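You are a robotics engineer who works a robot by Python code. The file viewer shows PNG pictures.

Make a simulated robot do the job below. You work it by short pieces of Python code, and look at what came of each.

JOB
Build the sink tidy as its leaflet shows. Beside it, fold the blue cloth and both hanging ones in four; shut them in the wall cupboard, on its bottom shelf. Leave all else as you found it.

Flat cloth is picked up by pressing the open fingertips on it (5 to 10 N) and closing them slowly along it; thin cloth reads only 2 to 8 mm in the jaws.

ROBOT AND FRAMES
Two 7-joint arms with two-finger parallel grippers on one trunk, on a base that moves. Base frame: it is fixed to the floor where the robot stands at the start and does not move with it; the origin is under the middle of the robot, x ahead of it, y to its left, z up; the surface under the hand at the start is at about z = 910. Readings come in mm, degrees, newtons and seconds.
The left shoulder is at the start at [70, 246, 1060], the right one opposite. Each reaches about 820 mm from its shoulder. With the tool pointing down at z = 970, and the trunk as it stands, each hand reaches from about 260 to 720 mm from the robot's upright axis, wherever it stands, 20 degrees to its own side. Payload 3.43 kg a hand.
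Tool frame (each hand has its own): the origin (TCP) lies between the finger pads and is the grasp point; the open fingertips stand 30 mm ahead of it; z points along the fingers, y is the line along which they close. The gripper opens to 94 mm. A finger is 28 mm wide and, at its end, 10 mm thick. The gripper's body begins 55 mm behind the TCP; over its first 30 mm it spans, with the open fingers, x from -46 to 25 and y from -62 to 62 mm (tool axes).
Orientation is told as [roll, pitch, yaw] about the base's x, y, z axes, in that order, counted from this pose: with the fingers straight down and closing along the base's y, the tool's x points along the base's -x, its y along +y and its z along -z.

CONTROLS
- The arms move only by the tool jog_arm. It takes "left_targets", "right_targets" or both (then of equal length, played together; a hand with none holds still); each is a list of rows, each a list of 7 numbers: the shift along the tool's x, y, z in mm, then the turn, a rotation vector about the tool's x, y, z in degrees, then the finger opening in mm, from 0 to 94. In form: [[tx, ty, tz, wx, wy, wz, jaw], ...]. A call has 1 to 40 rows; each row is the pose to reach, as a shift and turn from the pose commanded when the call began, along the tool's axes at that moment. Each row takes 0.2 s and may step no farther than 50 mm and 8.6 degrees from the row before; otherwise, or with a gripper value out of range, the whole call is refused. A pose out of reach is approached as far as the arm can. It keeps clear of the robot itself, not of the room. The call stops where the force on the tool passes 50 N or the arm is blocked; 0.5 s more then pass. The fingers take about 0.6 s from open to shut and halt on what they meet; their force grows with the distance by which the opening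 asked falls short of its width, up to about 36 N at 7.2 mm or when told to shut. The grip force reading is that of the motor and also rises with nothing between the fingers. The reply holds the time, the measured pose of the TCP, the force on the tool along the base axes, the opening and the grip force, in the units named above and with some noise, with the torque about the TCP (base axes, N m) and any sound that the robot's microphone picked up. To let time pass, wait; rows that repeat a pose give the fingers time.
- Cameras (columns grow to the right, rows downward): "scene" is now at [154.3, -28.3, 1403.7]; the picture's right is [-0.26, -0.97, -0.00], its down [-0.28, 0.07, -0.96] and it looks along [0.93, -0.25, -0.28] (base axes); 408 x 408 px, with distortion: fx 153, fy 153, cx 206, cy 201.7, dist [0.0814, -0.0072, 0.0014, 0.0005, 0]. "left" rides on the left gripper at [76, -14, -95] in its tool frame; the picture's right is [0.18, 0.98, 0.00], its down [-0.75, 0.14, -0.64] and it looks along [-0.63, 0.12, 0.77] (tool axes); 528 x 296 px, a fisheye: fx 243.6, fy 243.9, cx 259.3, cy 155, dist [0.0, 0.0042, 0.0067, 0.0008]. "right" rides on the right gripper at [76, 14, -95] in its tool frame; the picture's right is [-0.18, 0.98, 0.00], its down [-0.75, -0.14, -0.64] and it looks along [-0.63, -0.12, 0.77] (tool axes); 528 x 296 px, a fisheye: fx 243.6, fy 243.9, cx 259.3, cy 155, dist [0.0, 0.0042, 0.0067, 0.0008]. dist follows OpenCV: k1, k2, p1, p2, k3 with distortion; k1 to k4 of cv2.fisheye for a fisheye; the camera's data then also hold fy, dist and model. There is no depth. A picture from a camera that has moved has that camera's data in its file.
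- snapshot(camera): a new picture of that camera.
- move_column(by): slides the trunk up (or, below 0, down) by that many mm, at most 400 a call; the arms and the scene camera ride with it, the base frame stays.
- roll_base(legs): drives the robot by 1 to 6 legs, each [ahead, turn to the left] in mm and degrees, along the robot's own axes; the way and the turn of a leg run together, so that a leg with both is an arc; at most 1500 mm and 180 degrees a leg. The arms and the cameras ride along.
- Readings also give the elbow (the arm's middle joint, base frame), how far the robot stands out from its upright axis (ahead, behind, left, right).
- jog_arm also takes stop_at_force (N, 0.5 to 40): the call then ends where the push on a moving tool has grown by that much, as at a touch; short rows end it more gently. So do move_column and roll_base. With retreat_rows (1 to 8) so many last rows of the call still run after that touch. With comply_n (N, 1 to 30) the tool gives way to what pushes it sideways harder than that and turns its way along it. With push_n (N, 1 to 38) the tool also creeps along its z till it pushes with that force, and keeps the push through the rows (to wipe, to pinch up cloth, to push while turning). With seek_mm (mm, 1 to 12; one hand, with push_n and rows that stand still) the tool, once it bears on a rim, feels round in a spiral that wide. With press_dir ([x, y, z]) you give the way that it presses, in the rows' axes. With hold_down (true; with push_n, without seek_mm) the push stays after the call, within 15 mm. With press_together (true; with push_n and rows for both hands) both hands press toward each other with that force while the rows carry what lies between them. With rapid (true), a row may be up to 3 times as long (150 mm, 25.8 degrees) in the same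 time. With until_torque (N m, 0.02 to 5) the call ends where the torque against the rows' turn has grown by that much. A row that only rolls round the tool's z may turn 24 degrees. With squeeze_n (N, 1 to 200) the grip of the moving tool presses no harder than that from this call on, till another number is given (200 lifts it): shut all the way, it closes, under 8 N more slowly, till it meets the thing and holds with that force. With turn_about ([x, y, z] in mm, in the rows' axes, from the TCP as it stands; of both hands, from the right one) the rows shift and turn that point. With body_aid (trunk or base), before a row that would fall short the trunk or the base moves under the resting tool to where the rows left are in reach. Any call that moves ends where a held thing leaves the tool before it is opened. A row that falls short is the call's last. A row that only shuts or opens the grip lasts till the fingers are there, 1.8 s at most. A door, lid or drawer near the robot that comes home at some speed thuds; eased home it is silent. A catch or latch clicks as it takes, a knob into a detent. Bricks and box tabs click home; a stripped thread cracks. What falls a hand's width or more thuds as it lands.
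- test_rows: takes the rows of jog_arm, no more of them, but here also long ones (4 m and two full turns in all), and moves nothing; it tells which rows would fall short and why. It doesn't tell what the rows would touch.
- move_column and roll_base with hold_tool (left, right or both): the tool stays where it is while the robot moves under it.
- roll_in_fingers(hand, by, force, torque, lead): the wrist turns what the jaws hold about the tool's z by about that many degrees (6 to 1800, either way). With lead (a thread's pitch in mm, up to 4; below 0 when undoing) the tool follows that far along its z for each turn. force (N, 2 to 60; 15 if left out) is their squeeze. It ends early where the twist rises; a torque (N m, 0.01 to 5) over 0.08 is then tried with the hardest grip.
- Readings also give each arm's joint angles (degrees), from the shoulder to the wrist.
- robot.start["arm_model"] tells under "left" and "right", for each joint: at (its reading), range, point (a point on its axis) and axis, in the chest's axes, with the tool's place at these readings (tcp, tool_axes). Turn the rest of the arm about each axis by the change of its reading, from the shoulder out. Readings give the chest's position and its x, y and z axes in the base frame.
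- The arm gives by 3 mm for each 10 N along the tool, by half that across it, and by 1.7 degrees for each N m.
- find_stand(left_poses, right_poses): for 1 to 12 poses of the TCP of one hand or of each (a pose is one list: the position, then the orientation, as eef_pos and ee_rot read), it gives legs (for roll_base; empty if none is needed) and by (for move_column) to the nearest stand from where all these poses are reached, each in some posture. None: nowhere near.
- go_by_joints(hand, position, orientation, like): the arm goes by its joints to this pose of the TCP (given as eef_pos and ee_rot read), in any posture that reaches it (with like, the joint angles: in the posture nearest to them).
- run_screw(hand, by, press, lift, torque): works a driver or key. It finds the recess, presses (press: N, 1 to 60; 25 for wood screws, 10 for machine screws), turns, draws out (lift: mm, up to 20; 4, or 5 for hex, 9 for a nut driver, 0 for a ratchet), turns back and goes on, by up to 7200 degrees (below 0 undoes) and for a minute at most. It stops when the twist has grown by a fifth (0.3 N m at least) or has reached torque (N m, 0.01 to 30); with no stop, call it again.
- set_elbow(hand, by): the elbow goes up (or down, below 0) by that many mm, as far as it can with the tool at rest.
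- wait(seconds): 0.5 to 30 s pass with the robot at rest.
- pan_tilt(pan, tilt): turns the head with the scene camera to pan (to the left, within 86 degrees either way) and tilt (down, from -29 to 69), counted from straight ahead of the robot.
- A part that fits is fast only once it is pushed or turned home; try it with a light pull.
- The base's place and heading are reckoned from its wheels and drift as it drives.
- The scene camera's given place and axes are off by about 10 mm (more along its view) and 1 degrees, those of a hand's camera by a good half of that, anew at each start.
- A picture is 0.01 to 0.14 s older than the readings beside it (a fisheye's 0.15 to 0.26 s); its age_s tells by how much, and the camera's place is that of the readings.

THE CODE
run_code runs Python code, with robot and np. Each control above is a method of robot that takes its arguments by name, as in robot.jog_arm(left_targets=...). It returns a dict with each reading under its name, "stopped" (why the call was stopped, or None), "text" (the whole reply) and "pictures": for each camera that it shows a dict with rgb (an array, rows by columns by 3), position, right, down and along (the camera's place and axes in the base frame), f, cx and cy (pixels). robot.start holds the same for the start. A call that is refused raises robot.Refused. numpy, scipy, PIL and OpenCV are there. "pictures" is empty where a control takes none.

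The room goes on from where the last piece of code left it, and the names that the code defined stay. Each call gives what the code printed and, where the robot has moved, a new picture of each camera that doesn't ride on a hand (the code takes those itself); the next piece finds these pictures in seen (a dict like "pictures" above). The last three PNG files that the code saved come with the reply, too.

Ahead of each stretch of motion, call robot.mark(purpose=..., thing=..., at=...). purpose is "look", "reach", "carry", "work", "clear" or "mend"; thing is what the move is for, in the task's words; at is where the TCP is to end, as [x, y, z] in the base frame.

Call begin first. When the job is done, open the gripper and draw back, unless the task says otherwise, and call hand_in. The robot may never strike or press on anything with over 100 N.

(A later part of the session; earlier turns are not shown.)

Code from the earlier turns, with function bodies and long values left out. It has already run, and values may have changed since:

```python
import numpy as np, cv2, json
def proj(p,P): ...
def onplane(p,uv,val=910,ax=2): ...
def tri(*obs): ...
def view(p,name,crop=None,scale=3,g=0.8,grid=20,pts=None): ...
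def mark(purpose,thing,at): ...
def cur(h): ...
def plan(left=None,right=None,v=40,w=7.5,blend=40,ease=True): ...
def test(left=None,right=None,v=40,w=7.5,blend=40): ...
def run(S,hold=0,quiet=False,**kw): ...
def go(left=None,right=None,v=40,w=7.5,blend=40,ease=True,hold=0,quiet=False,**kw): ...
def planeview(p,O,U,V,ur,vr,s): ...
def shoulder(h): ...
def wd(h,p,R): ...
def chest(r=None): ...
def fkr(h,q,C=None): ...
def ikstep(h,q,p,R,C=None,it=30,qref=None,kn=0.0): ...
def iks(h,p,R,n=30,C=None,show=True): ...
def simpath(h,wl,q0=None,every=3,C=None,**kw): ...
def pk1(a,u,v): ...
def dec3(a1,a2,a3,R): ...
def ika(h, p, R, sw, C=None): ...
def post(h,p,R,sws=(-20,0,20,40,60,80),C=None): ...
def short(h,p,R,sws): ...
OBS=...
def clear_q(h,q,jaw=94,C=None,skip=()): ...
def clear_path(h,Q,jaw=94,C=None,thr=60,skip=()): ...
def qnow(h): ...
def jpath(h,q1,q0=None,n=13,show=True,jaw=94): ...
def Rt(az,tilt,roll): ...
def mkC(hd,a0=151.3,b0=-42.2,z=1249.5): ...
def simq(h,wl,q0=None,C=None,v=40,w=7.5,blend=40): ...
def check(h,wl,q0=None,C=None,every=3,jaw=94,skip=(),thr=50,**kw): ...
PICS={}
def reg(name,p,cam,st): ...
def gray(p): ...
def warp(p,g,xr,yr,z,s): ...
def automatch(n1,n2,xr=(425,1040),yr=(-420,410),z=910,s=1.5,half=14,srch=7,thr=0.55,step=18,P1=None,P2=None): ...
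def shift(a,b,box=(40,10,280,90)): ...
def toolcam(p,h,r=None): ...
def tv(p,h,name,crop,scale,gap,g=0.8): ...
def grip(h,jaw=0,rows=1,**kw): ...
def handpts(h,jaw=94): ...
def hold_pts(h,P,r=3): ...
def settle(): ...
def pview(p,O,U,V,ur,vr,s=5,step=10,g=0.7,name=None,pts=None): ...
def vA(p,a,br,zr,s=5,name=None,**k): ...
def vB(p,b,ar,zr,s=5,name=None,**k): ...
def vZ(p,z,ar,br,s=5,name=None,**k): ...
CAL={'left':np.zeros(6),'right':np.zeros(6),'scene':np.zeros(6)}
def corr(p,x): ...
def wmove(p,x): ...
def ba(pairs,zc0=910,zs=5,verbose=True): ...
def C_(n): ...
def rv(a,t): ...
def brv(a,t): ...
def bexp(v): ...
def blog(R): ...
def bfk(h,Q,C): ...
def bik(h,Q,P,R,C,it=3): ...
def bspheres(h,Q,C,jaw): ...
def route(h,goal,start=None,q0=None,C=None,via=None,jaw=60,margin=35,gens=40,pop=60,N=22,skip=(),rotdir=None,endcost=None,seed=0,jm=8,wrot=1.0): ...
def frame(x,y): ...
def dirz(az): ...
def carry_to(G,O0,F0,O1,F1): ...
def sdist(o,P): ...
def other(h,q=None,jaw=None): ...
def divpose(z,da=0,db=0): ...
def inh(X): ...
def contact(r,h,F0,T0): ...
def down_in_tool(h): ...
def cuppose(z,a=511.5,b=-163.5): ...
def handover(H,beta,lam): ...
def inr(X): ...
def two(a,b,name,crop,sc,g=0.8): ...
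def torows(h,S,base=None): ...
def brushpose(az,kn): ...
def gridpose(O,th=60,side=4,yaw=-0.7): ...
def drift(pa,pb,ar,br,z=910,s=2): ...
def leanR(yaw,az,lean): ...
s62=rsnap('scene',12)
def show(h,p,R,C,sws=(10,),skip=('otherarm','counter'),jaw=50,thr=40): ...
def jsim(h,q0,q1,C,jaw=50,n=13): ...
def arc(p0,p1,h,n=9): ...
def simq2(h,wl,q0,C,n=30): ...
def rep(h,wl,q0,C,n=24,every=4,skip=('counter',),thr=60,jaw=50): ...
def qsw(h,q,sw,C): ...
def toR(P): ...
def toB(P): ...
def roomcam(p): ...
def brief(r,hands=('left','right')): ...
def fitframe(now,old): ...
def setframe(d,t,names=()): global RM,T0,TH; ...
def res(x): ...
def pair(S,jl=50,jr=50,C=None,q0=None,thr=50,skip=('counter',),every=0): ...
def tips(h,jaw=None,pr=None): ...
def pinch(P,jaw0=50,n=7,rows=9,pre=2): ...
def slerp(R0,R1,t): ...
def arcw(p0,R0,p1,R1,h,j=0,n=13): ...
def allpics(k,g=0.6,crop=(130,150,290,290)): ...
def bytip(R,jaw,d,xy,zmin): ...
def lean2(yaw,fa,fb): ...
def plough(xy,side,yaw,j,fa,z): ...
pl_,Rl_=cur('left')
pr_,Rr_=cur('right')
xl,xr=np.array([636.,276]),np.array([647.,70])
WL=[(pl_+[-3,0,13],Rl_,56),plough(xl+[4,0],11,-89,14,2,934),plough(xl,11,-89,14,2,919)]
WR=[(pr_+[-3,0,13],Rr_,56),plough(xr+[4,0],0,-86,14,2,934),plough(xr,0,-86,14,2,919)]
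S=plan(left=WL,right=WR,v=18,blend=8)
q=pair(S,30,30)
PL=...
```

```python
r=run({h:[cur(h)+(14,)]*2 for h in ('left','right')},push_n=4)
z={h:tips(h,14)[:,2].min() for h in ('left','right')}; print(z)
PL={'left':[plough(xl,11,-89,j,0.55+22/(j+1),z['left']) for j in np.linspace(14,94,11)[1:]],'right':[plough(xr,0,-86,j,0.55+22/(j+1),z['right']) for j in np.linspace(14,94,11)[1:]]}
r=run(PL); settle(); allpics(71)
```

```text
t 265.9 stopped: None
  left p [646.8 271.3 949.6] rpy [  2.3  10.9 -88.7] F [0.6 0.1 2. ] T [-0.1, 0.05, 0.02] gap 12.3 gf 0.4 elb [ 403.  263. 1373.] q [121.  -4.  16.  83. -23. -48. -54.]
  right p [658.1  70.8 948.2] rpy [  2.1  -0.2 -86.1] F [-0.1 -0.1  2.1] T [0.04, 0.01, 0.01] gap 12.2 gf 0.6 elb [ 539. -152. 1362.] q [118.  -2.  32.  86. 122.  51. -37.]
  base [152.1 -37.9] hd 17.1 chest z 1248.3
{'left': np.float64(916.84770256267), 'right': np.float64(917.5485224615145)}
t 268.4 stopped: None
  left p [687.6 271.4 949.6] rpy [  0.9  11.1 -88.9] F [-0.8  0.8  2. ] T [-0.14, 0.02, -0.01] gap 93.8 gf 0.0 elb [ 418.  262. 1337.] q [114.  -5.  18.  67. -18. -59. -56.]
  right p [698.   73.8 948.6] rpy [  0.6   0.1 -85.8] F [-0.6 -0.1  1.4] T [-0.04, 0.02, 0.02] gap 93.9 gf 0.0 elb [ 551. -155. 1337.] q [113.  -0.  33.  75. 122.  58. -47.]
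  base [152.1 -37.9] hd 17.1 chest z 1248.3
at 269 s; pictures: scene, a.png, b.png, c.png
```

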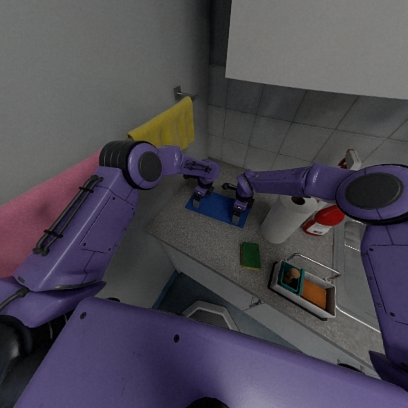

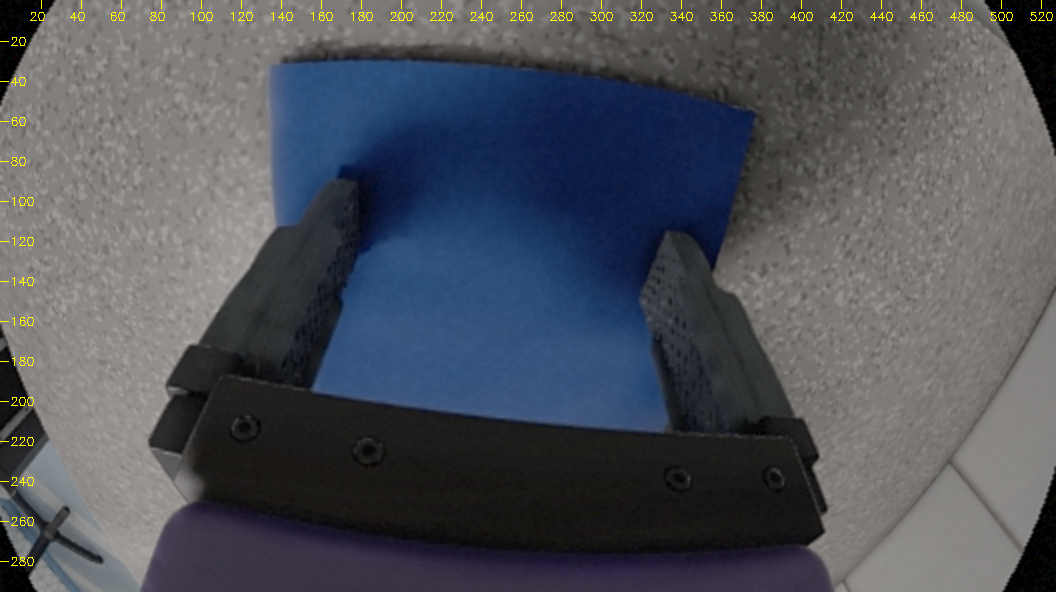

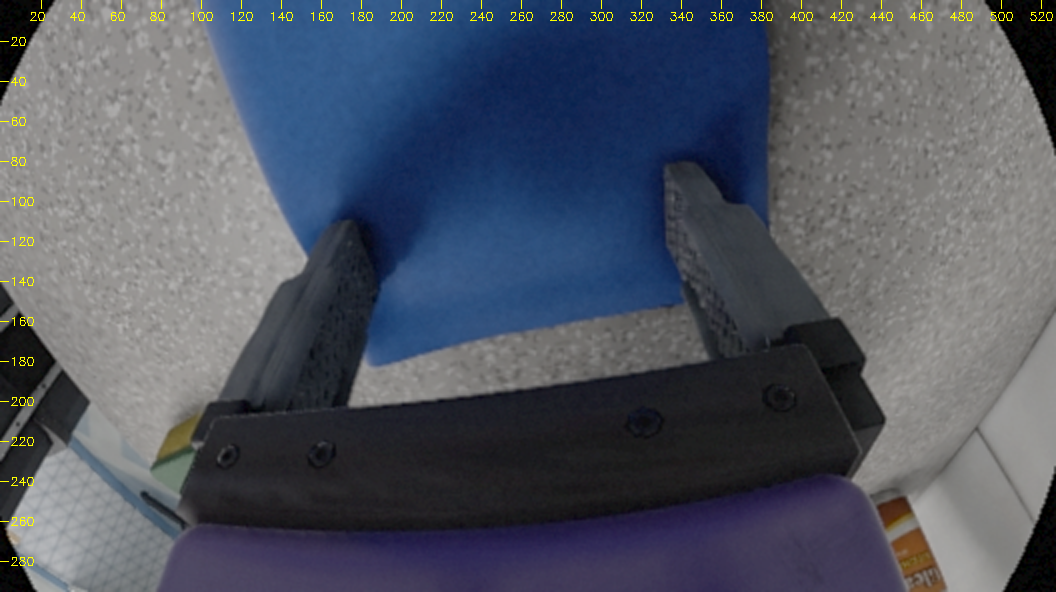

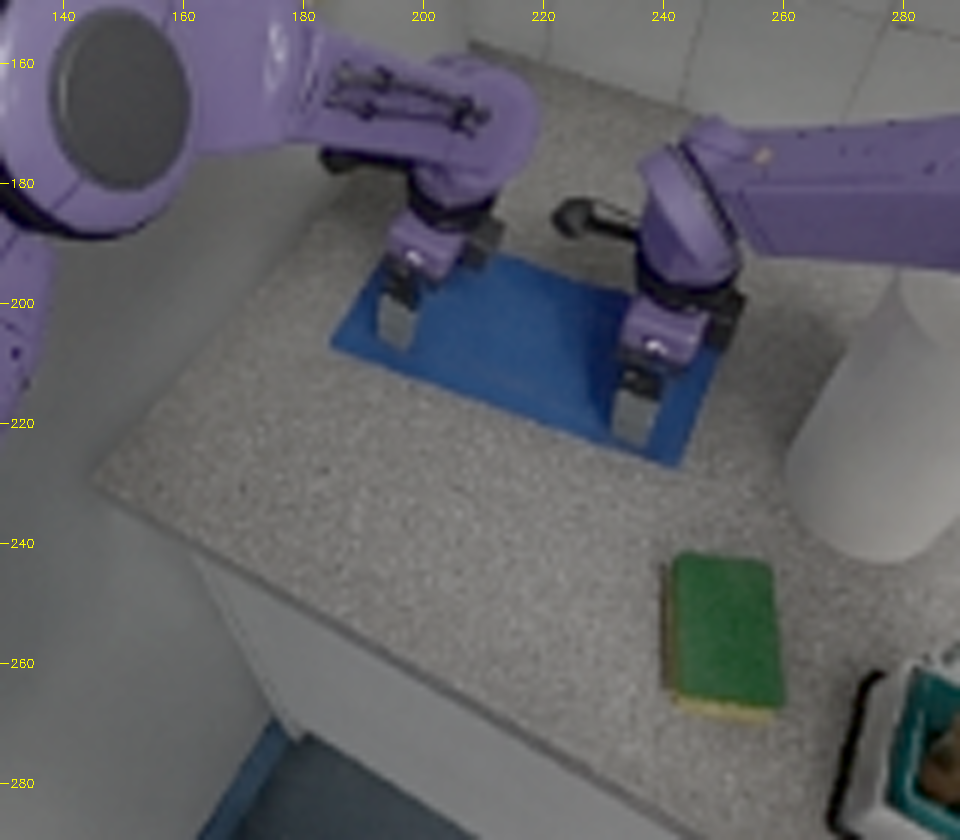

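```python
vZ(C_('l71'),916,(590,810),(190,350),s=4,name='a.png',g=0.5,step=10)
vZ(C_('r71'),916,(590,810),(0,160),s=4,name='b.png',g=0.5,step=10)
vZ(C_('s71'),916,(560,820),(-20,380),s=2.5,name='c.png',g=0.5,step=20)
```

```text
at 269 s; pictures: a.png, b.png, c.png
```

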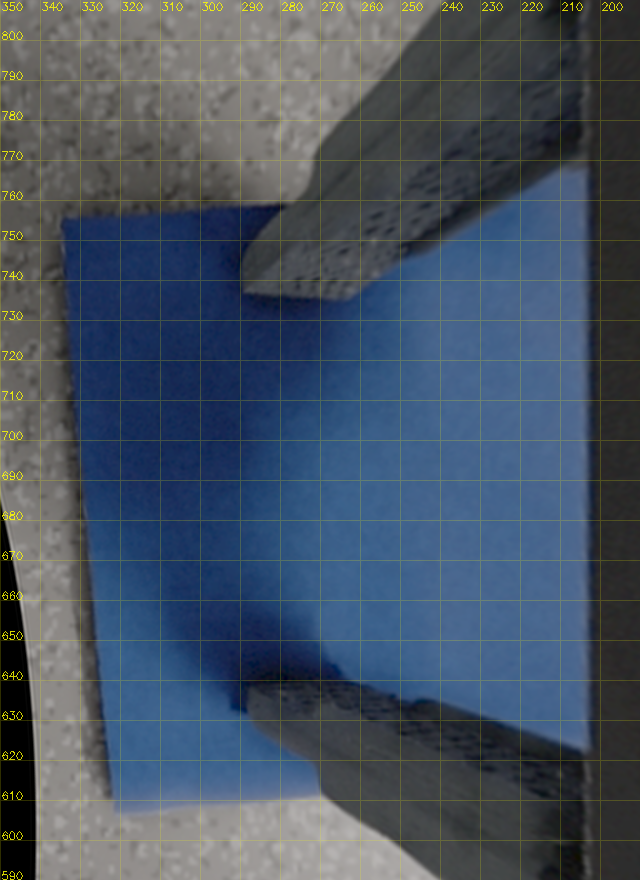

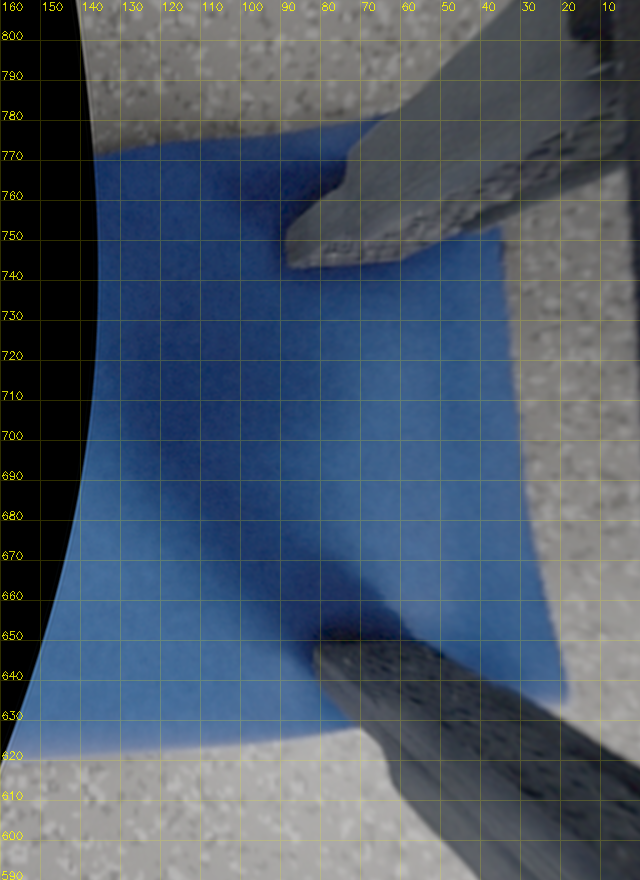

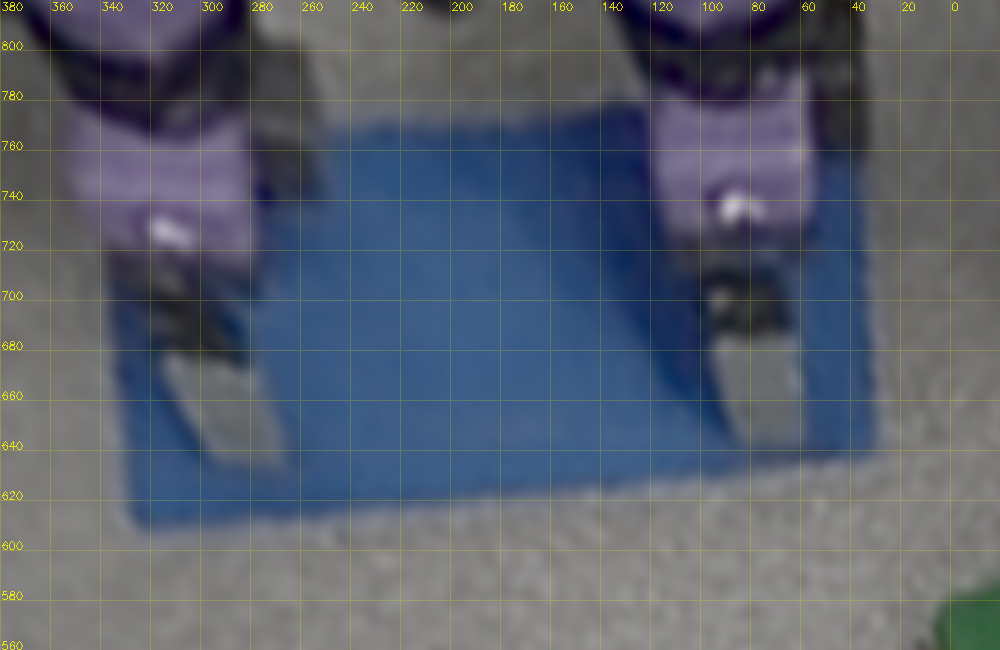

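```python
C=chest()
for b in (308,275):
  for fl in (0,20,35):
    R=leanR(5,5,fl); p=np.array([684,b,916])-30*R[:,2]+[0,0,14*np.sin(np.radians(fl))]
    print('lean',fl); show('left',p,R,C,(-10,0,8),jaw=30)
for fl in (0,20):
    R=leanR(5,5,fl); show('left',[705,75,955],R,C,(0,10,20),jaw=30)
```

```text
lean 0
left [684, 308, 946] wd 559
     sw -10 [113, -13, -5, 65, 28, -57, 4] {'leftwall': (35, 'grip'), 'yellow': (-10, 'fore'), 'pink': (30, 'fore')}
     sw 0 [113, -7, 3, 65, 15, -57, 10] {'leftwall': (35, 'grip'), 'yellow': (-13, 'fore'), 'pink': (9, 'fore'), 'rail': (28, 'fore')}
     sw 8 [113, -2, 10, 65, 5, -57, 16] | [113, -2, 10, 65, 154, 57, 165] {'leftwall': (35, 'grip'), 'yellow': (-17, 'fore'), 'pink': (-7, 'fore'), 'rail': (11, 'upper')}
lean 20
left [674, 307, 949] wd 488
     sw -10 [124, -13, -3, 89, 41, -20, -29] | [124, -13, -3, 89, -149, 20, 141] {'leftwall': (38, 'grip'), 'yellow': (-3, 'fore'), 'pink': (27, 'fore')}
     sw 0 [124, -6, 4, 89, 12, -17, -8] {'leftwall': (38, 'grip'), 'yellow': (-8, 'fore'), 'pink': (6, 'fore'), 'rail': (24, 'fore')}
     sw 8 [123, 0, 9, 89, -13, -18, 12] {'leftwall': (38, 'grip'), 'yellow': (-14, 'fore'), 'pink': (-13, 'fore'), 'rail': (5, 'fore')}
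lean 35
left [667, 307, 949] wd 446
     sw -10 [126, -13, -2, 101, 141, -16, -131] | [126, -13, -2, 101, -47, 16, 41] {'yellow': (6, 'fore'), 'pink': (22, 'fore')}
     sw 0 [126, -5, 4, 101, 162, -12, -162] | [126, -5, 4, 101, -24, 12, 12] {'yellow': (-4, 'fore'), 'pink': (3, 'fore'), 'rail': (24, 'fore')}
     sw 8 [125, 2, 8, 101, 4, 11, -21] {'yellow': (-13, 'fore'), 'pink': (-16, 'fore'), 'rail': (2, 'fore')}
lean 0
left [684, 275, 946] wd 554
     sw -10 [115, -16, -4, 67, 28, -56, 7] {'yellow': (17, 'wrist')}
     sw 0 [115, -10, 5, 67, 15, -55, 13] {'yellow': (16, 'fore'), 'pink': (28, 'fore')}
     sw 8 [114, -5, 11, 67, 4, -56, 19] | [114, -5, 11, 67, 155, 56, 169] {'yellow': (11, 'fore'), 'pink': (9, 'upper'), 'rail': (27, 'upper')}
lean 20
left [674, 274, 949] wd 483
     sw -10 [125, -16, 0, 90, 38, -19, -23] | [125, -16, 0, 90, -151, 19, 147] {'yellow': (26, 'fore')}
     sw 0 [125, -9, 6, 90, 6, -16, 0] {'yellow': (21, 'fore'), 'pink': (28, 'fore')}
     sw 8 [124, -3, 11, 90, -19, -17, 21] | [124, -3, 11, 90, 152, 17, -168] {'yellow': (11, 'fore'), 'pink': (7, 'fore'), 'rail': (25, 'fore')}
lean 35
left [667, 274, 949] wd 441
     sw -10 [127, -17, 1, 102, 151, -15, -138] | [127, -17, 1, 102, -36, 15, 35] {'yellow': (36, 'fore')}
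     sw 0 [127, -9, 6, 102, -9, 12, 1] {'yellow': (25, 'fore'), 'pink': (28, 'fore')}
     sw 8 [126, -2, 11, 102, -158, -13, 157] | [126, -2, 11, 102, 16, 13, -30] {'yellow': (14, 'fore'), 'pink': (5, 'fore'), 'rail': (23, 'fore')}
left [705, 75, 955] wd 587
     sw 0 -
     sw 10 -
     sw 20 [107, -21, 27, 52, -5, -67, 47] | [107, -21, 27, 52, 138, 67, -170] {}
left [705, 75, 955] wd 529
     sw 0 -
     sw 10 -
     sw 20 [117, -17, 30, 76, -42, -36, 65] | [117, -17, 30, 76, 119, 36, -133] {}
at 269 s; pictures: none, as the robot has not moved
```

```python
sA=corr(s62,CAL['scene']); sB=C_('s66')
print(sA['position'],sB['position'])
view(sA,'a.png',crop=(0,80,180,270),scale=5.5,grid=10,g=0.6); view(sB,'b.png',crop=(0,75,210,285),scale=4.8,grid=10,g=0.6)
for n in PICS:
    p=C_(n); uv=proj(p,[[495,340,1190],[790,340,1190],[450,340,1170]]); H,W=p['rgb'].shape[:2]
    ok=[(0<u<W and 0<v<H) for u,v in uv]
    if any(ok) and n[0]!='s': print(n,np.round(p['position']),np.round(uv).tolist())
```

```text
[ 279.5  -32.6 1472.1] [ 273.4    6.4 1545.2]
r7 [ 491. -549. 1092.] [[312.0, 285.0], [230.0, 291.0], [324.0, 278.0]]
r8 [ 489. -551. 1092.] [[311.0, 286.0], [230.0, 292.0], [323.0, 279.0]]
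l6 [ 458. -196. 1617.] [[503.0, -86.0], [516.0, 41.0], [490.0, -107.0]]
l5 [ 496.  -35. 1617.] [[451.0, 1.0], [420.0, 124.0], [447.0, -21.0]]
l0 [ 312.  146. 1427.] [[341.0, 174.0], [266.0, 260.0], [354.0, 142.0]]
r13 [ 489. -551. 1092.] [[311.0, 286.0], [230.0, 292.0], [323.0, 279.0]]
r14 [ 489. -551. 1092.] [[311.0, 286.0], [230.0, 292.0], [323.0, 279.0]]
r15 [ 489. -551. 1092.] [[311.0, 286.0], [230.0, 292.0], [323.0, 279.0]]
l19 [ 524. -349. 1065.] [[231.0, 217.0], [132.0, 202.0], [247.0, 212.0]]
r19 [ 489. -551. 1092.] [[311.0, 286.0], [230.0, 292.0], [323.0, 279.0]]
l20 [ 526. -348. 1054.] [[231.0, 220.0], [132.0, 204.0], [247.0, 215.0]]
r20 [ 489. -551. 1092.] [[311.0, 286.0], [230.0, 292.0], [323.0, 279.0]]
l21 [ 523. -347. 1055.] [[233.0, 220.0], [134.0, 204.0], [249.0, 216.0]]
l22 [ 523. -345. 1052.] [[232.0, 222.0], [134.0, 206.0], [249.0, 217.0]]
l23 [ 523. -345. 1025.] [[231.0, 231.0], [133.0, 214.0], [248.0, 226.0]]
l24 [ 523. -345. 1018.] [[231.0, 233.0], [133.0, 217.0], [247.0, 228.0]]
l25 [ 523. -330. 1036.] [[232.0, 228.0], [131.0, 212.0], [249.0, 223.0]]
r32 [ 458. -469. 1170.] [[170.0, 185.0], [130.0, 109.0], [182.0, 194.0]]
at 269 s; pictures: a.png, b.png
```

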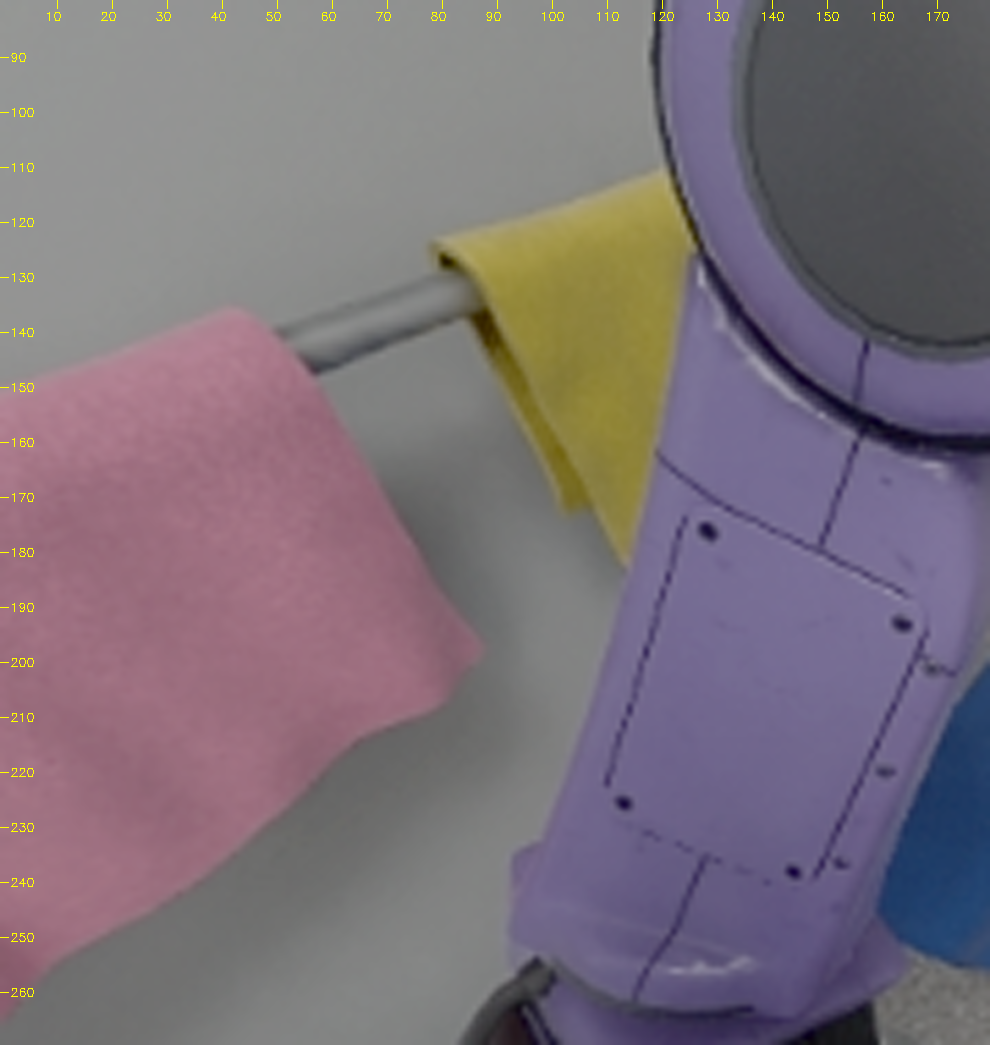

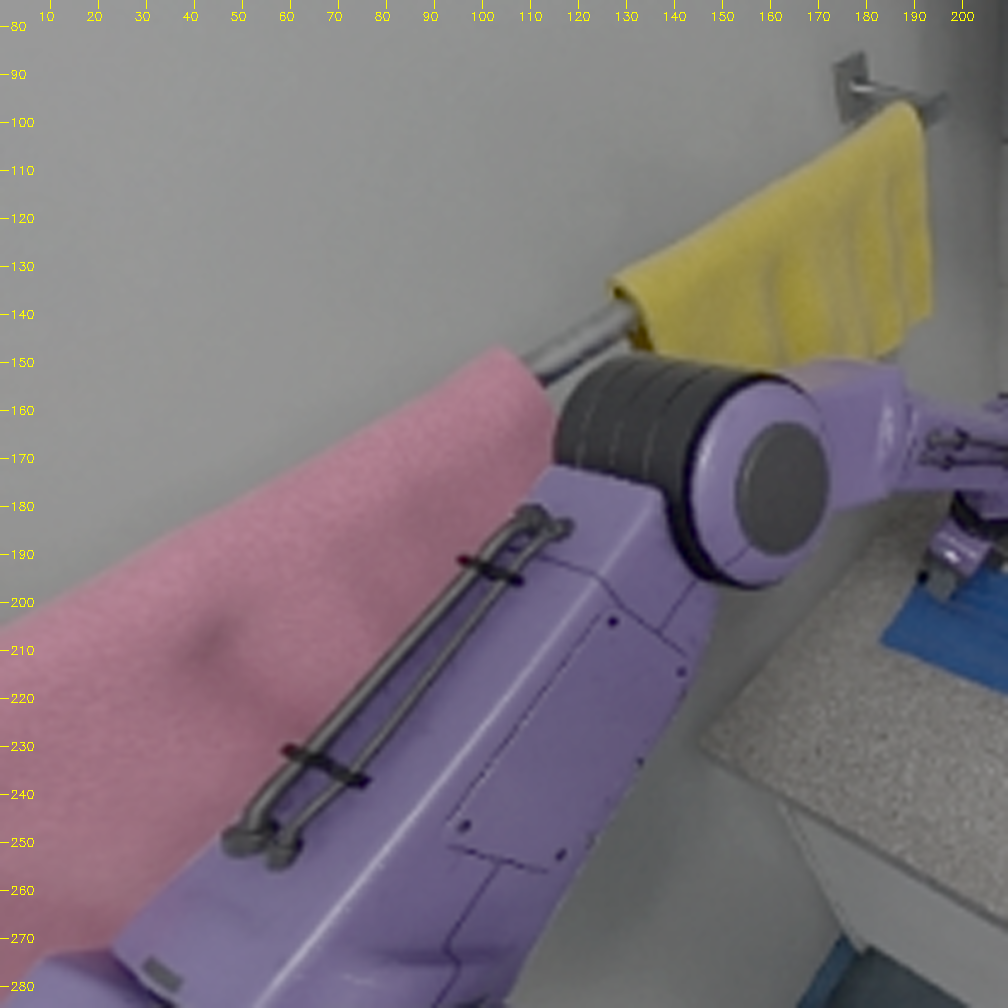

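```python
view(C_('l0'),'a.png',crop=(200,60,460,296),scale=4,grid=10,g=0.6)
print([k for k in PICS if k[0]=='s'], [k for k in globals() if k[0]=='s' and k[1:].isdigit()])
view(C_('s63'),'b.png',crop=(0,70,210,280),scale=4.8,grid=10,g=0.6)
for n in ['s7','s8','s13','s14','s15','s19','s20','s25','s28']:
    print(n,np.round(C_(n)['position']),np.round(proj(C_(n),[[495,340,1190],[790,340,1190]])).tolist())
```

```text
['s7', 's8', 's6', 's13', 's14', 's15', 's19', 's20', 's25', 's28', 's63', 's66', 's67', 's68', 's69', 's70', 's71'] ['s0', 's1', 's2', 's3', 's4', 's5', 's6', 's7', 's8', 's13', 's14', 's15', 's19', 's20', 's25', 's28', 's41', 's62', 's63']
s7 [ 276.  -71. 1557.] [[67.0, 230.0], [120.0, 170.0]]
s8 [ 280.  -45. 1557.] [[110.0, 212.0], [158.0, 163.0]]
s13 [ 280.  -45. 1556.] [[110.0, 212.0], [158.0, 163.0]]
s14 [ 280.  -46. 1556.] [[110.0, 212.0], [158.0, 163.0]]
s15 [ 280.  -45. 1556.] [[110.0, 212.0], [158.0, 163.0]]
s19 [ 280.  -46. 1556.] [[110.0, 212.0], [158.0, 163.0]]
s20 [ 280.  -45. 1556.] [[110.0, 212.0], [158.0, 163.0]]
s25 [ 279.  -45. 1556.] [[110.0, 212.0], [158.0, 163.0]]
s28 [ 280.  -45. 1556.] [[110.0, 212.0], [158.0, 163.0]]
at 269 s; pictures: a.png, b.png
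```

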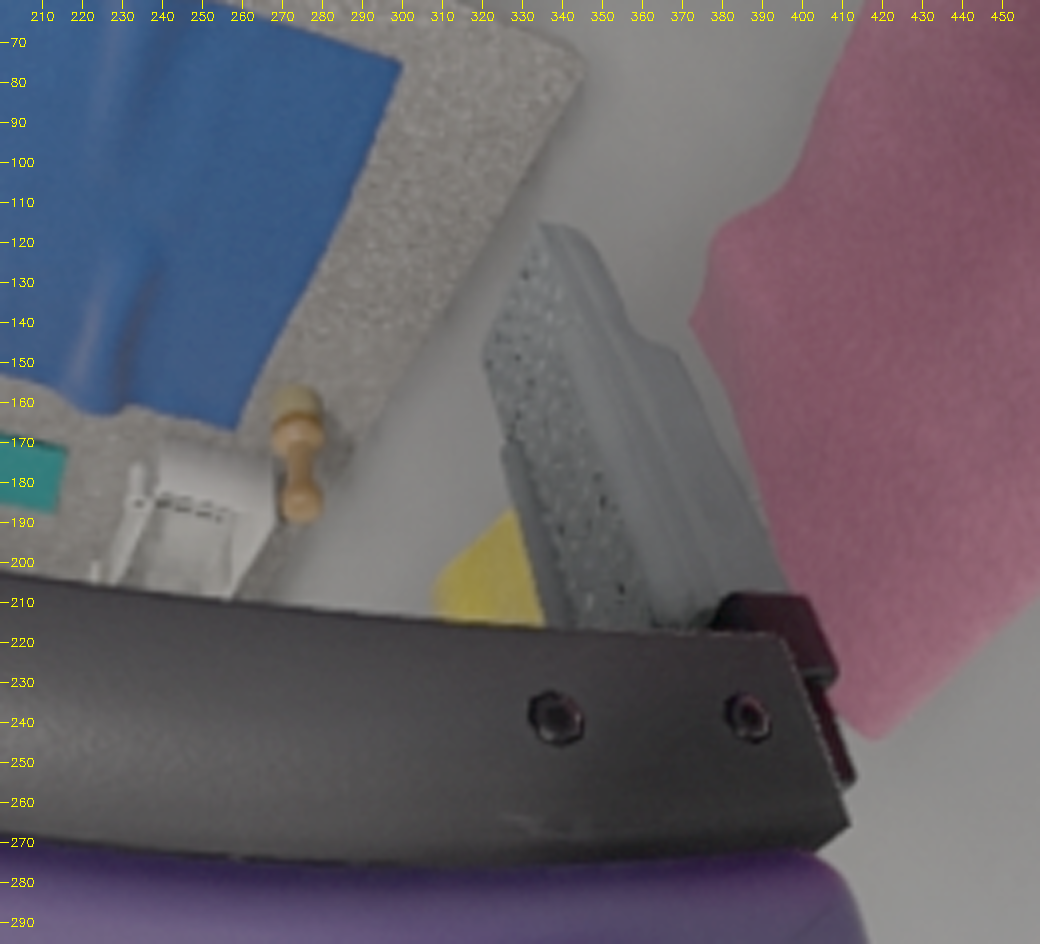

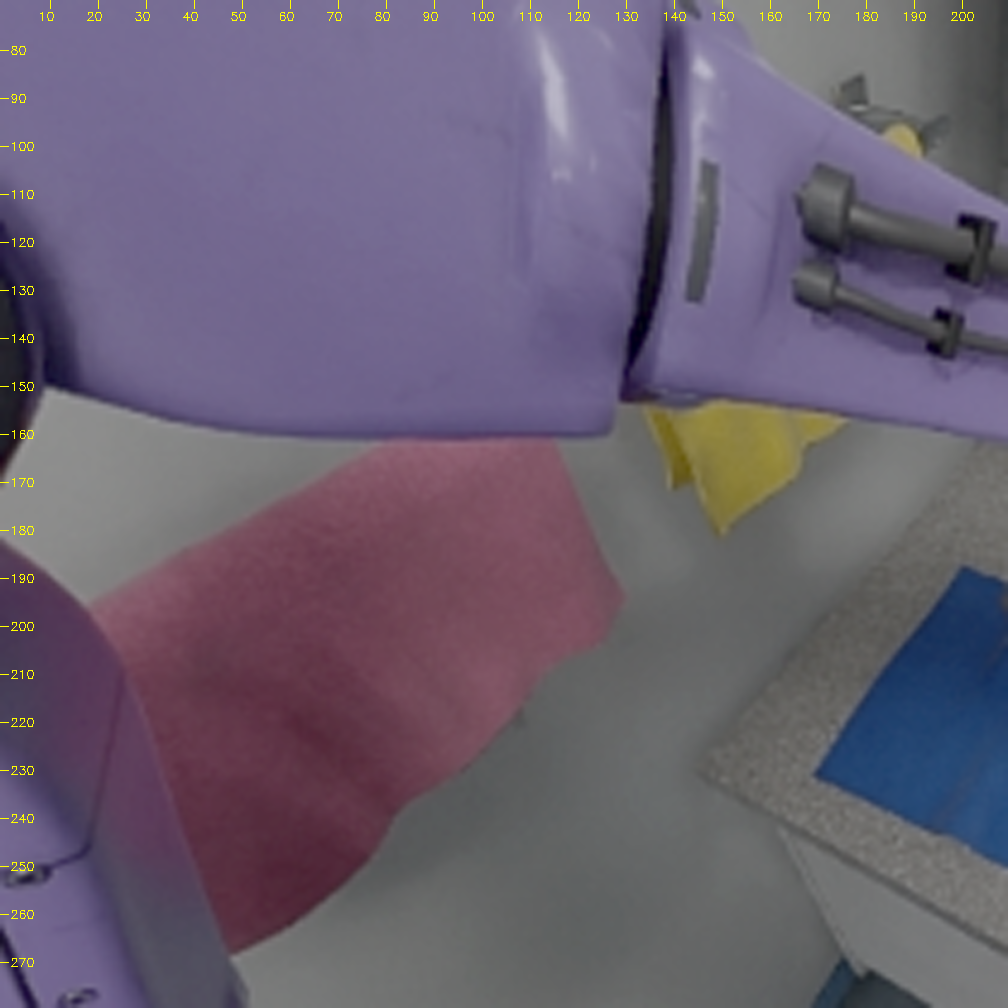

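```python
sC=C_('s63')
print('pink far bottom',tri((sA,(87.5,198)),(sC,(130,194)),(C_('l0'),(372,140))))
print('pink far top',tri((sA,(43,135.5)),(sB,(103,147)),(C_('l0'),(418,245))))
print('yel near bottom',tri((sA,(114.5,185)),(sC,(150,181)),(C_('s28'),(108,212))))
print('yel near back',tri((sA,(102,173)),(sC,(139.5,171.5))))
print('yel top near',tri((sA,(78,124)),(sB,(127,133))))
for b in (335,350,365): print(b,onplane(sB,[(193.5,140),(188,96)],b,1),onplane(sC,[(150,181),(166,168),(167,162)],b,1))
```

```text
pink far bottom (array([ 411.5,  320.7, 1224. ]), [[-0.4, -0.0], [0.7, 0.6], [0.9, 1.2]])
pink far top (array([ 430.3,  346.7, 1347.4]), [[0.5, 1.8], [1.2, 0.2], [2.0, 3.3]])
yel near bottom (array([ 485.6,  328.4, 1204.6]), [[0.0, -0.3], [-0.5, 0.5], [0.6, -0.3]])
yel near back (array([ 486.8,  354.7, 1233.6]), [[-0.3, 0.2], [0.3, -0.2]])
yel top near (array([ 492.4,  341.2, 1351.6]), [[-0.2, 0.1], [0.2, -0.1]])
335 [[ 754.8  335.  1199. ]
 [ 745.7  335.  1350.8]] [[ 492.4  335.  1197.8]
 [ 571.5  335.  1191.5]
 [ 583.4  335.  1208.8]]
350 [[ 776.8  350.  1183.2]
 [ 767.3  350.  1341.9]] [[ 502.4  350.  1181.9]
 [ 585.1  350.  1175.4]
 [ 597.5  350.  1193.4]]
365 [[ 798.8  365.  1167.4]
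 [ 788.8  365.  1333. ]] [[ 512.3  365.  1166.1]
 [ 598.6  365.  1159.2]
 [ 611.6  365.  1178.1]]
at 269 s; pictures: none, as the robot has not moved
```

```python
def Redge(psi,phi,cam,e=np.array([1.,0,0])):
    """edge grip: edge along e; phi = pitch in the plane across the edge, psi = slant along it; cam=+1 puts the camera toward +e"""
    n=np.cross([0,0,1.],e); ps,ph=np.radians([psi,phi]); f=np.cos(ph)*n+np.sin(ph)*np.array([0,0,1.])
    z=np.sin(ps)*e+np.cos(ps)*f; x=cam*(np.cos(ps)*e-np.sin(ps)*f); return np.stack([x,np.cross(z,x),z],1)
OBS['yellow']=('box',[485,325,1195],[780,410,1352]); OBS['pink']=('box',[110,318,1205],[432,410,1350]); OBS['rail']=('box',[60,335,1320],[860,410,1345])
sk=('otherarm','counter','yellow')
for z in (1248,1150):
  C=mkC(35,152,-38,z); print('=== trunk',z)
  for psi in (35,55):
    R=Redge(psi,40,1); print('psi',psi); show('left',np.array([508,332,1222])-30*R[:,2],R,C,(10,30),skip=sk)
  for psi in (20,40):
    R=Redge(psi,40,1); print('psi',psi); show('right',np.array([745,335,1220])-30*R[:,2],R,C,(20,40,60),skip=sk)
```

```text
=== trunk 1248
psi 35
left [491, 313, 1206] wd 344
     sw 10 -
     sw 30 -
psi 55
left [483, 319, 1211] wd 283
     sw 10 [144, -7, 25, 138, -115, -137, -84] | [144, -7, 25, 138, -39, 137, -8] {'pink': (-6, 'grip'), 'rail': (24, 'fore')}
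     sw 30 [135, 11, 30, 138, -129, -140, -100] | [135, 11, 30, 138, -57, 140, -28] {'leftwall': (-10, 'upper'), 'pink': (-52, 'fore'), 'rail': (-42, 'fore')}
psi 20
right [735, 313, 1202] wd 519
     sw 20 [112, 0, 21, 79, -62, 107, -111] {}
     sw 40 [106, 12, 36, 79, -73, 98, -116] {}
     sw 60 [96, 21, 54, 79, 147, -86, 111] | [96, 21, 54, 79, -83, 86, -119] {'roll': (22, 'fore')}
psi 40
right [726, 317, 1205] wd 497
     sw 20 [118, -6, 25, 86, -148, -106, 130] | [118, -6, 25, 86, -35, 106, -117] {}
     sw 40 [110, 6, 39, 86, -164, -103, 117] | [110, 6, 39, 86, -48, 103, -128] {}
     sw 60 [100, 16, 55, 86, -59, 97, -137] {}
=== trunk 1150
psi 35
left [491, 313, 1206] wd 317
     sw 10 [154, -7, 36, 131, -90, -142, -86] | [154, -7, 36, 131, -21, 142, -17] {'pink': (23, 'upper'), 'rail': (40, 'upper')}
     sw 30 [142, 8, 42, 131, -91, -161, -86] | [142, 8, 42, 131, -55, 161, -50] {'leftwall': (19, 'upper'), 'pink': (-50, 'fore'), 'rail': (-39, 'upper')}
psi 55
left [483, 319, 1211] wd 262
     sw 10 [165, 3, 29, 142, -130, -109, -107] | [165, 3, 29, 142, -20, 109, 3] {'pink': (-6, 'grip'), 'rail': (27, 'fore')}
     sw 30 [154, 20, 35, 142, -137, -114, -122] | [154, 20, 35, 142, -32, 114, -17] {'leftwall': (-1, 'upper'), 'pink': (-64, 'upper'), 'rail': (-47, 'upper')}
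psi 20
right [735, 313, 1202] wd 497
     sw 20 [126, 3, 23, 86, -55, 97, -105] {}
     sw 40 [119, 15, 38, 86, -65, 88, -113] {'roll': (36, 'fore')}
     sw 60 [108, 25, 56, 86, 150, -77, 105] | [108, 25, 56, 86, -73, 77, -118] {'roll': (-11, 'fore')}
psi 40
right [726, 317, 1205] wd 479
     sw 20 [131, -2, 29, 91, -150, -95, 122] | [131, -2, 29, 91, -27, 95, -115] {}
     sw 40 [122, 10, 43, 91, -163, -93, 108] | [122, 10, 43, 91, -38, 93, -128] {}
     sw 60 [110, 20, 59, 91, -48, 88, -139] {'roll': (25, 'fore')}
at 269 s; pictures: none, as the robot has not moved
```

```python
for st in ((42,88,-74,1130),(42,88,-74,1060)):
  C=mkC(*st); print('===',st)
  R=leanR(5,5,28); show('right',[670,307,949],R,C,(20,40),skip=sk[:2],jaw=30); show('right',[692,72,955],R,C,(20,40),skip=sk[:2],jaw=30)
  for psi,phi in ((40,40),(50,45)):
    R=Redge(psi,phi,1); print('psi',psi,phi); show('left',np.array([508,332,1222])-30*R[:,2],R,C,(10,30),skip=sk)
  for psi in (30,):
    R=Redge(psi,40,1); print('psi',psi); show('right',np.array([745,335,1220])-30*R[:,2],R,C,(20,40,60),skip=sk)
  print('lay')
  show('left',[470,345,1070],Redge(35,-45,1),C,(10,30),skip=sk); show('right',[705,345,1070],Redge(30,-45,1),C,(20,40),skip=sk)
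  show('left',[465,225,945],Redge(30,-70,1),C,(10,30),skip=sk); show('right',[700,225,945],Redge(25,-70,1),C,(20,40),skip=sk)
```

```text
=== (42, 88, -74, 1130)
right [670, 307, 949] wd 580
     sw 20 [117, -8, 26, 56, -35, -66, 100] | [117, -8, 26, 56, 109, 66, -117] {'leftwall': (39, 'grip'), 'yellow': (26, 'wrist')}
     sw 40 [111, 1, 43, 56, -52, -76, 107] | [111, 1, 43, 56, 85, 76, -115] {'leftwall': (39, 'grip'), 'yellow': (26, 'wrist')}
right [692, 72, 955] wd 405
     sw 20 [148, 17, 11, 111, -63, -42, 105] | [148, 17, 11, 111, 95, 42, -97] {}
     sw 40 [142, 34, 23, 111, -73, -60, 114] | [142, 34, 23, 111, 75, 60, -98] {'roll': (38, 'fore')}
psi 40 40
left [489, 314, 1207] wd 395
     sw 10 [150, -9, 35, 113, -119, -113, -109] | [150, -9, 35, 113, -13, 113, -2] {'pink': (17, 'grip')}
     sw 30 [138, 4, 44, 113, -129, -119, -120] | [138, 4, 44, 113, -30, 119, -21] {'pink': (-36, 'upper'), 'rail': (-19, 'upper')}
psi 50 45
left [485, 318, 1208] wd 372
     sw 10 [153, -5, 31, 118, -136, -103, -114] | [153, -5, 31, 118, -20, 103, 2] {'pink': (1, 'grip')}
     sw 30 [142, 10, 40, 118, -146, -105, -129] | [142, 10, 40, 118, -32, 105, -15] {'pink': (-45, 'upper'), 'rail': (-33, 'upper')}
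psi 30
right [730, 315, 1203] wd 519
     sw 20 [127, 7, 20, 79, -40, 86, -102] {}
     sw 40 [120, 19, 36, 79, -50, 80, -112] {}
     sw 60 [109, 28, 55, 79, 162, -72, 100] | [109, 28, 55, 79, -58, 72, -120] {'roll': (16, 'fore')}
lay
left [470, 345, 1070] wd 397
     sw 10 [157, -3, 33, 113, -90, -40, -114] | [157, -3, 33, 113, 69, 40, 45] {'leftwall': (19, 'finger'), 'pink': (28, 'grip')}
     sw 30 [146, 11, 43, 113, -93, -58, -115] | [146, 11, 43, 113, 56, 58, 34] {'leftwall': (19, 'finger'), 'pink': (-28, 'fore'), 'rail': (-22, 'upper')}
right [705, 345, 1070] wd 537
     sw 20 [132, 3, 25, 73, -62, -21, -58] | [132, 3, 25, 73, 108, 22, 112] {'leftwall': (19, 'finger')}
     sw 40 [125, 13, 41, 73, -80, -34, -49] | [125, 13, 41, 73, 82, 34, 114] {'leftwall': (19, 'finger')}
left [465, 225, 945] wd 396
     sw 10 [148, -13, 39, 113, -82, -28, -102] | [148, -13, 39, 113, 84, 28, 64] {}
     sw 30 [136, 0, 47, 113, -88, -46, -100] | [136, 0, 47, 113, 68, 46, 56] {'pink': (-22, 'upper'), 'rail': (-5, 'upper')}
right [700, 225, 945] wd 491
     sw 20 [132, 9, 19, 88, -55, -31, -71] | [132, 9, 19, 88, 109, 31, 93] {}
     sw 40 [125, 22, 35, 88, -72, -45, -61] | [125, 22, 35, 88, 84, 45, 96] {}
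=== (42, 88, -74, 1060)
right [670, 307, 949] wd 582
     sw 20 [123, -7, 28, 54, -29, -74, 97] | [123, -7, 28, 54, 110, 74, -124] {'leftwall': (39, 'grip'), 'yellow': (26, 'wrist')}
     sw 40 [117, 1, 45, 54, -46, -83, 105] | [117, 1, 45, 54, 86, 83, -122] {'leftwall': (39, 'grip'), 'yellow': (26, 'wrist')}
right [692, 72, 955] wd 410
     sw 20 [157, 17, 11, 109, -48, -49, 94] | [157, 17, 11, 109, 106, 49, -111] {}
     sw 40 [151, 34, 23, 109, -61, -66, 107] | [151, 34, 23, 109, 83, 66, -110] {'roll': (36, 'fore')}
psi 40 40
left [489, 314, 1207] wd 398
     sw 10 [158, -5, 37, 112, -123, -100, -120] | [158, -5, 37, 112, -5, 100, -2] {'pink': (17, 'grip')}
     sw 30 [146, 8, 47, 112, -132, -107, -131] | [146, 8, 47, 112, -20, 107, -20] {'pink': (-27, 'upper'), 'rail': (-4, 'upper')}
psi 50 45
left [485, 318, 1208] wd 377
     sw 10 [161, 0, 33, 117, -140, -89, -124] | [161, 0, 33, 117, -12, 89, 4] {'pink': (1, 'grip')}
     sw 30 [150, 14, 43, 117, -147, -92, -138] | [150, 14, 43, 117, -22, 92, -13] {'pink': (-26, 'fore'), 'rail': (-17, 'upper')}
psi 30
right [730, 315, 1203] wd 519
     sw 20 [134, 7, 21, 79, -35, 76, -99] {}
     sw 40 [127, 19, 37, 79, -43, 72, -110] {}
     sw 60 [116, 29, 56, 79, -51, 65, -120] {'roll': (7, 'fore')}
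lay
left [470, 345, 1070] wd 412
     sw 10 [164, 1, 35, 109, -73, -41, -133] | [164, 1, 35, 109, 86, 41, 26] {'leftwall': (19, 'finger'), 'pink': (28, 'grip')}
     sw 30 [153, 14, 46, 109, -81, -59, -128] | [153, 14, 46, 109, 68, 59, 21] {'leftwall': (19, 'finger'), 'pink': (-18, 'fore'), 'rail': (-12, 'upper')}
right [705, 345, 1070] wd 549
     sw 20 [137, 3, 26, 69, -42, -29, -73] | [137, 3, 26, 69, 123, 29, 92] {'leftwall': (19, 'finger')}
     sw 40 [130, 13, 43, 69, -65, -40, -60] | [130, 13, 43, 69, 94, 40, 99] {'leftwall': (19, 'finger')}
left [465, 225, 945] wd 397
     sw 10 [157, -8, 42, 113, -60, -32, -123] | [157, -8, 42, 113, 104, 32, 40] {}
     sw 30 [144, 5, 51, 113, -73, -49, -112] | [144, 5, 51, 113, 81, 49, 42] {'pink': (-21, 'upper'), 'rail': (7, 'upper')}
right [700, 225, 945] wd 493
     sw 20 [140, 9, 20, 87, -42, -38, -80] | [140, 9, 20, 87, 119, 38, 80] {}
     sw 40 [133, 22, 36, 87, -61, -52, -67] | [133, 22, 36, 87, 92, 52, 86] {}
at 269 s; pictures: none, as the robot has not moved
```

```python
def basesim(legs,q,C=None,jaws=(50,50),n=6,thr=50,skip=('otherarm',)):
    c,A=C or chest(); c=c.copy(); hd=np.degrees(np.arctan2(A[1,0],A[0,0])); best={}
    for ahead,turn in legs:
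        for i in range(n):
            c[:2]+=ahead/n*dirz(hd+turn/n/2)[:2]; hd+=turn/n; Ci=mkC(hd,*c)
            for h,j in zip(('left','right'),jaws):
                for k,(d,nm) in clear_q(h,q[h],j,Ci,skip).items():
                    if d<thr and ((h,k) not in best or d<best[h,k][0]): best[h,k]=(round(d),nm)
    print('base ends',np.round(c),round(hd),{h:np.round(fkr(h,q[h],Ci)[0]).tolist() for h in q},best); return Ci
pl_,Rl_=cur('left'); pr_,Rr_=cur('right')
WL=[(pl_+[-3,0,28],Rl_,94),((500,150,1085),leanR(-5,10,12),50)]
WR=[(pr_+[0,0,28],Rr_,94),((690,62,1078),leanR(-55,5,12),30)]
S=plan(left=WL,right=WR,blend=25); q=pair(S,60,60,every=4)
C2=basesim([[-45,20],[-45,9]],q)
```

```text
3 [ 638.  241. 1005.] [131, -6, 18, 88, -12, -51, -37] elb [ 381.  248. 1415.]
    7 [ 576.  200. 1040.] [148, -9, 19, 108, -2, -39, -17] elb [ 329.  213. 1473.]
    11 [ 515.  160. 1076.] [166, -13, 25, 125, 11, -31, 4] elb [ 257.  170. 1513.]
left 14 rows, end q [169, -11, 28, 129, 7, -30, 16] elb [ 239.  173. 1521.] err 0.000
  clear: {'yellow': (17, 'fore', 0), 'pink': (-3, 'upper', 0), 'rail': (15, 'upper', 0)}
    3 [696.  71. 997.] [120, 1, 35, 80, 121, 60, -52] elb [ 540. -166. 1372.]
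    7 [ 694.   67. 1033.] [126, 3, 36, 86, 118, 59, -59] elb [ 527. -178. 1401.]
    11 [ 691.   63. 1069.] [132, 5, 37, 91, 115, 59, -66] elb [ 514. -192. 1426.]
right 14 rows, end q [134, 5, 37, 92, 115, 59, -68] elb [ 510. -196. 1432.] err 0.000
  clear: {'roll': (33, 'fore', 0)}
  arms apart 23 at 3
base ends [  78.  -93. 1248.] 46 {'left': [290.0, 244.0, 1085.0], 'right': [499.0, 259.0, 1078.0]} {('left', 'pink'): (21, 'grip'), ('right', 'yellow'): (20, 'grip'), ('right', 'pink'): (9, 'cam')}
at 269 s; pictures: none, as the robot has not moved
```

```python
WL=[(pl_+[-3,-2,28],leanR(-87,90,13),94),((505,135,1045),leanR(-10,10,10),50)]
WR=[(pr_+[0,0,28],Rr_,94),((695,62,1080),leanR(-24,-10,14),30)]
S=plan(left=WL,right=WR,blend=25); q=pair(S,60,60)
C2=basesim([[-42,22],[-45,7]],q)
t=test(left=WL,right=WR,blend=25)
if 'short' not in t['text']:
    mark('clear','blue cloth',WR[-1][0])
    r=run(S); settle(); allpics(72)
```

```text
left 13 rows, end q [163, -17, 28, 126, 11, -26, 7] elb [ 274.  152. 1502.] err 0.000
  clear: {'yellow': (24, 'fore', 0), 'pink': (4, 'upper', 0), 'rail': (21, 'upper', 0)}
right 13 rows, end q [132, 4, 39, 90, 109, 64, -98] elb [ 512. -189. 1427.] err 0.000
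  clear: {'roll': (32, 'grip', 11)}
  arms apart 0 at 4
base ends [  82.  -92. 1248.] 46 {'left': [305.0, 234.0, 1045.0], 'right': [507.0, 262.0, 1080.0]} {('left', 'pink'): (49, 'upper'), ('right', 'yellow'): (11, 'grip'), ('right', 'pink'): (26, 'wrist')}
13 rows: every row is in reach
t 272.2 stopped: None
  left p [ 505.3  135.2 1044.2] rpy [  3.4  -9.4 -10.5] F [0.3 1.3 0.2] T [-0.18, 0.05, -0.03] gap 49.7 gf 0.0 elb [ 280.  177. 1503.] q [160. -12.  30. 126.  -3. -26.  20.]
  right p [ 695.5   61.6 1079.4] rpy [  3.7 -13.6 -24.5] F [ 0.   0.5 -0.2] T [-0.06, -0.01, -0.06] gap 28.8 gf 0.0 elb [ 511. -189. 1428.] q [133.   4.  38.  90. 110.  63. -98.]
  base [152.1 -37.9] hd 17.1 chest z 1248.1
at 273 s; pictures: scene, a.png, b.png, c.png
```

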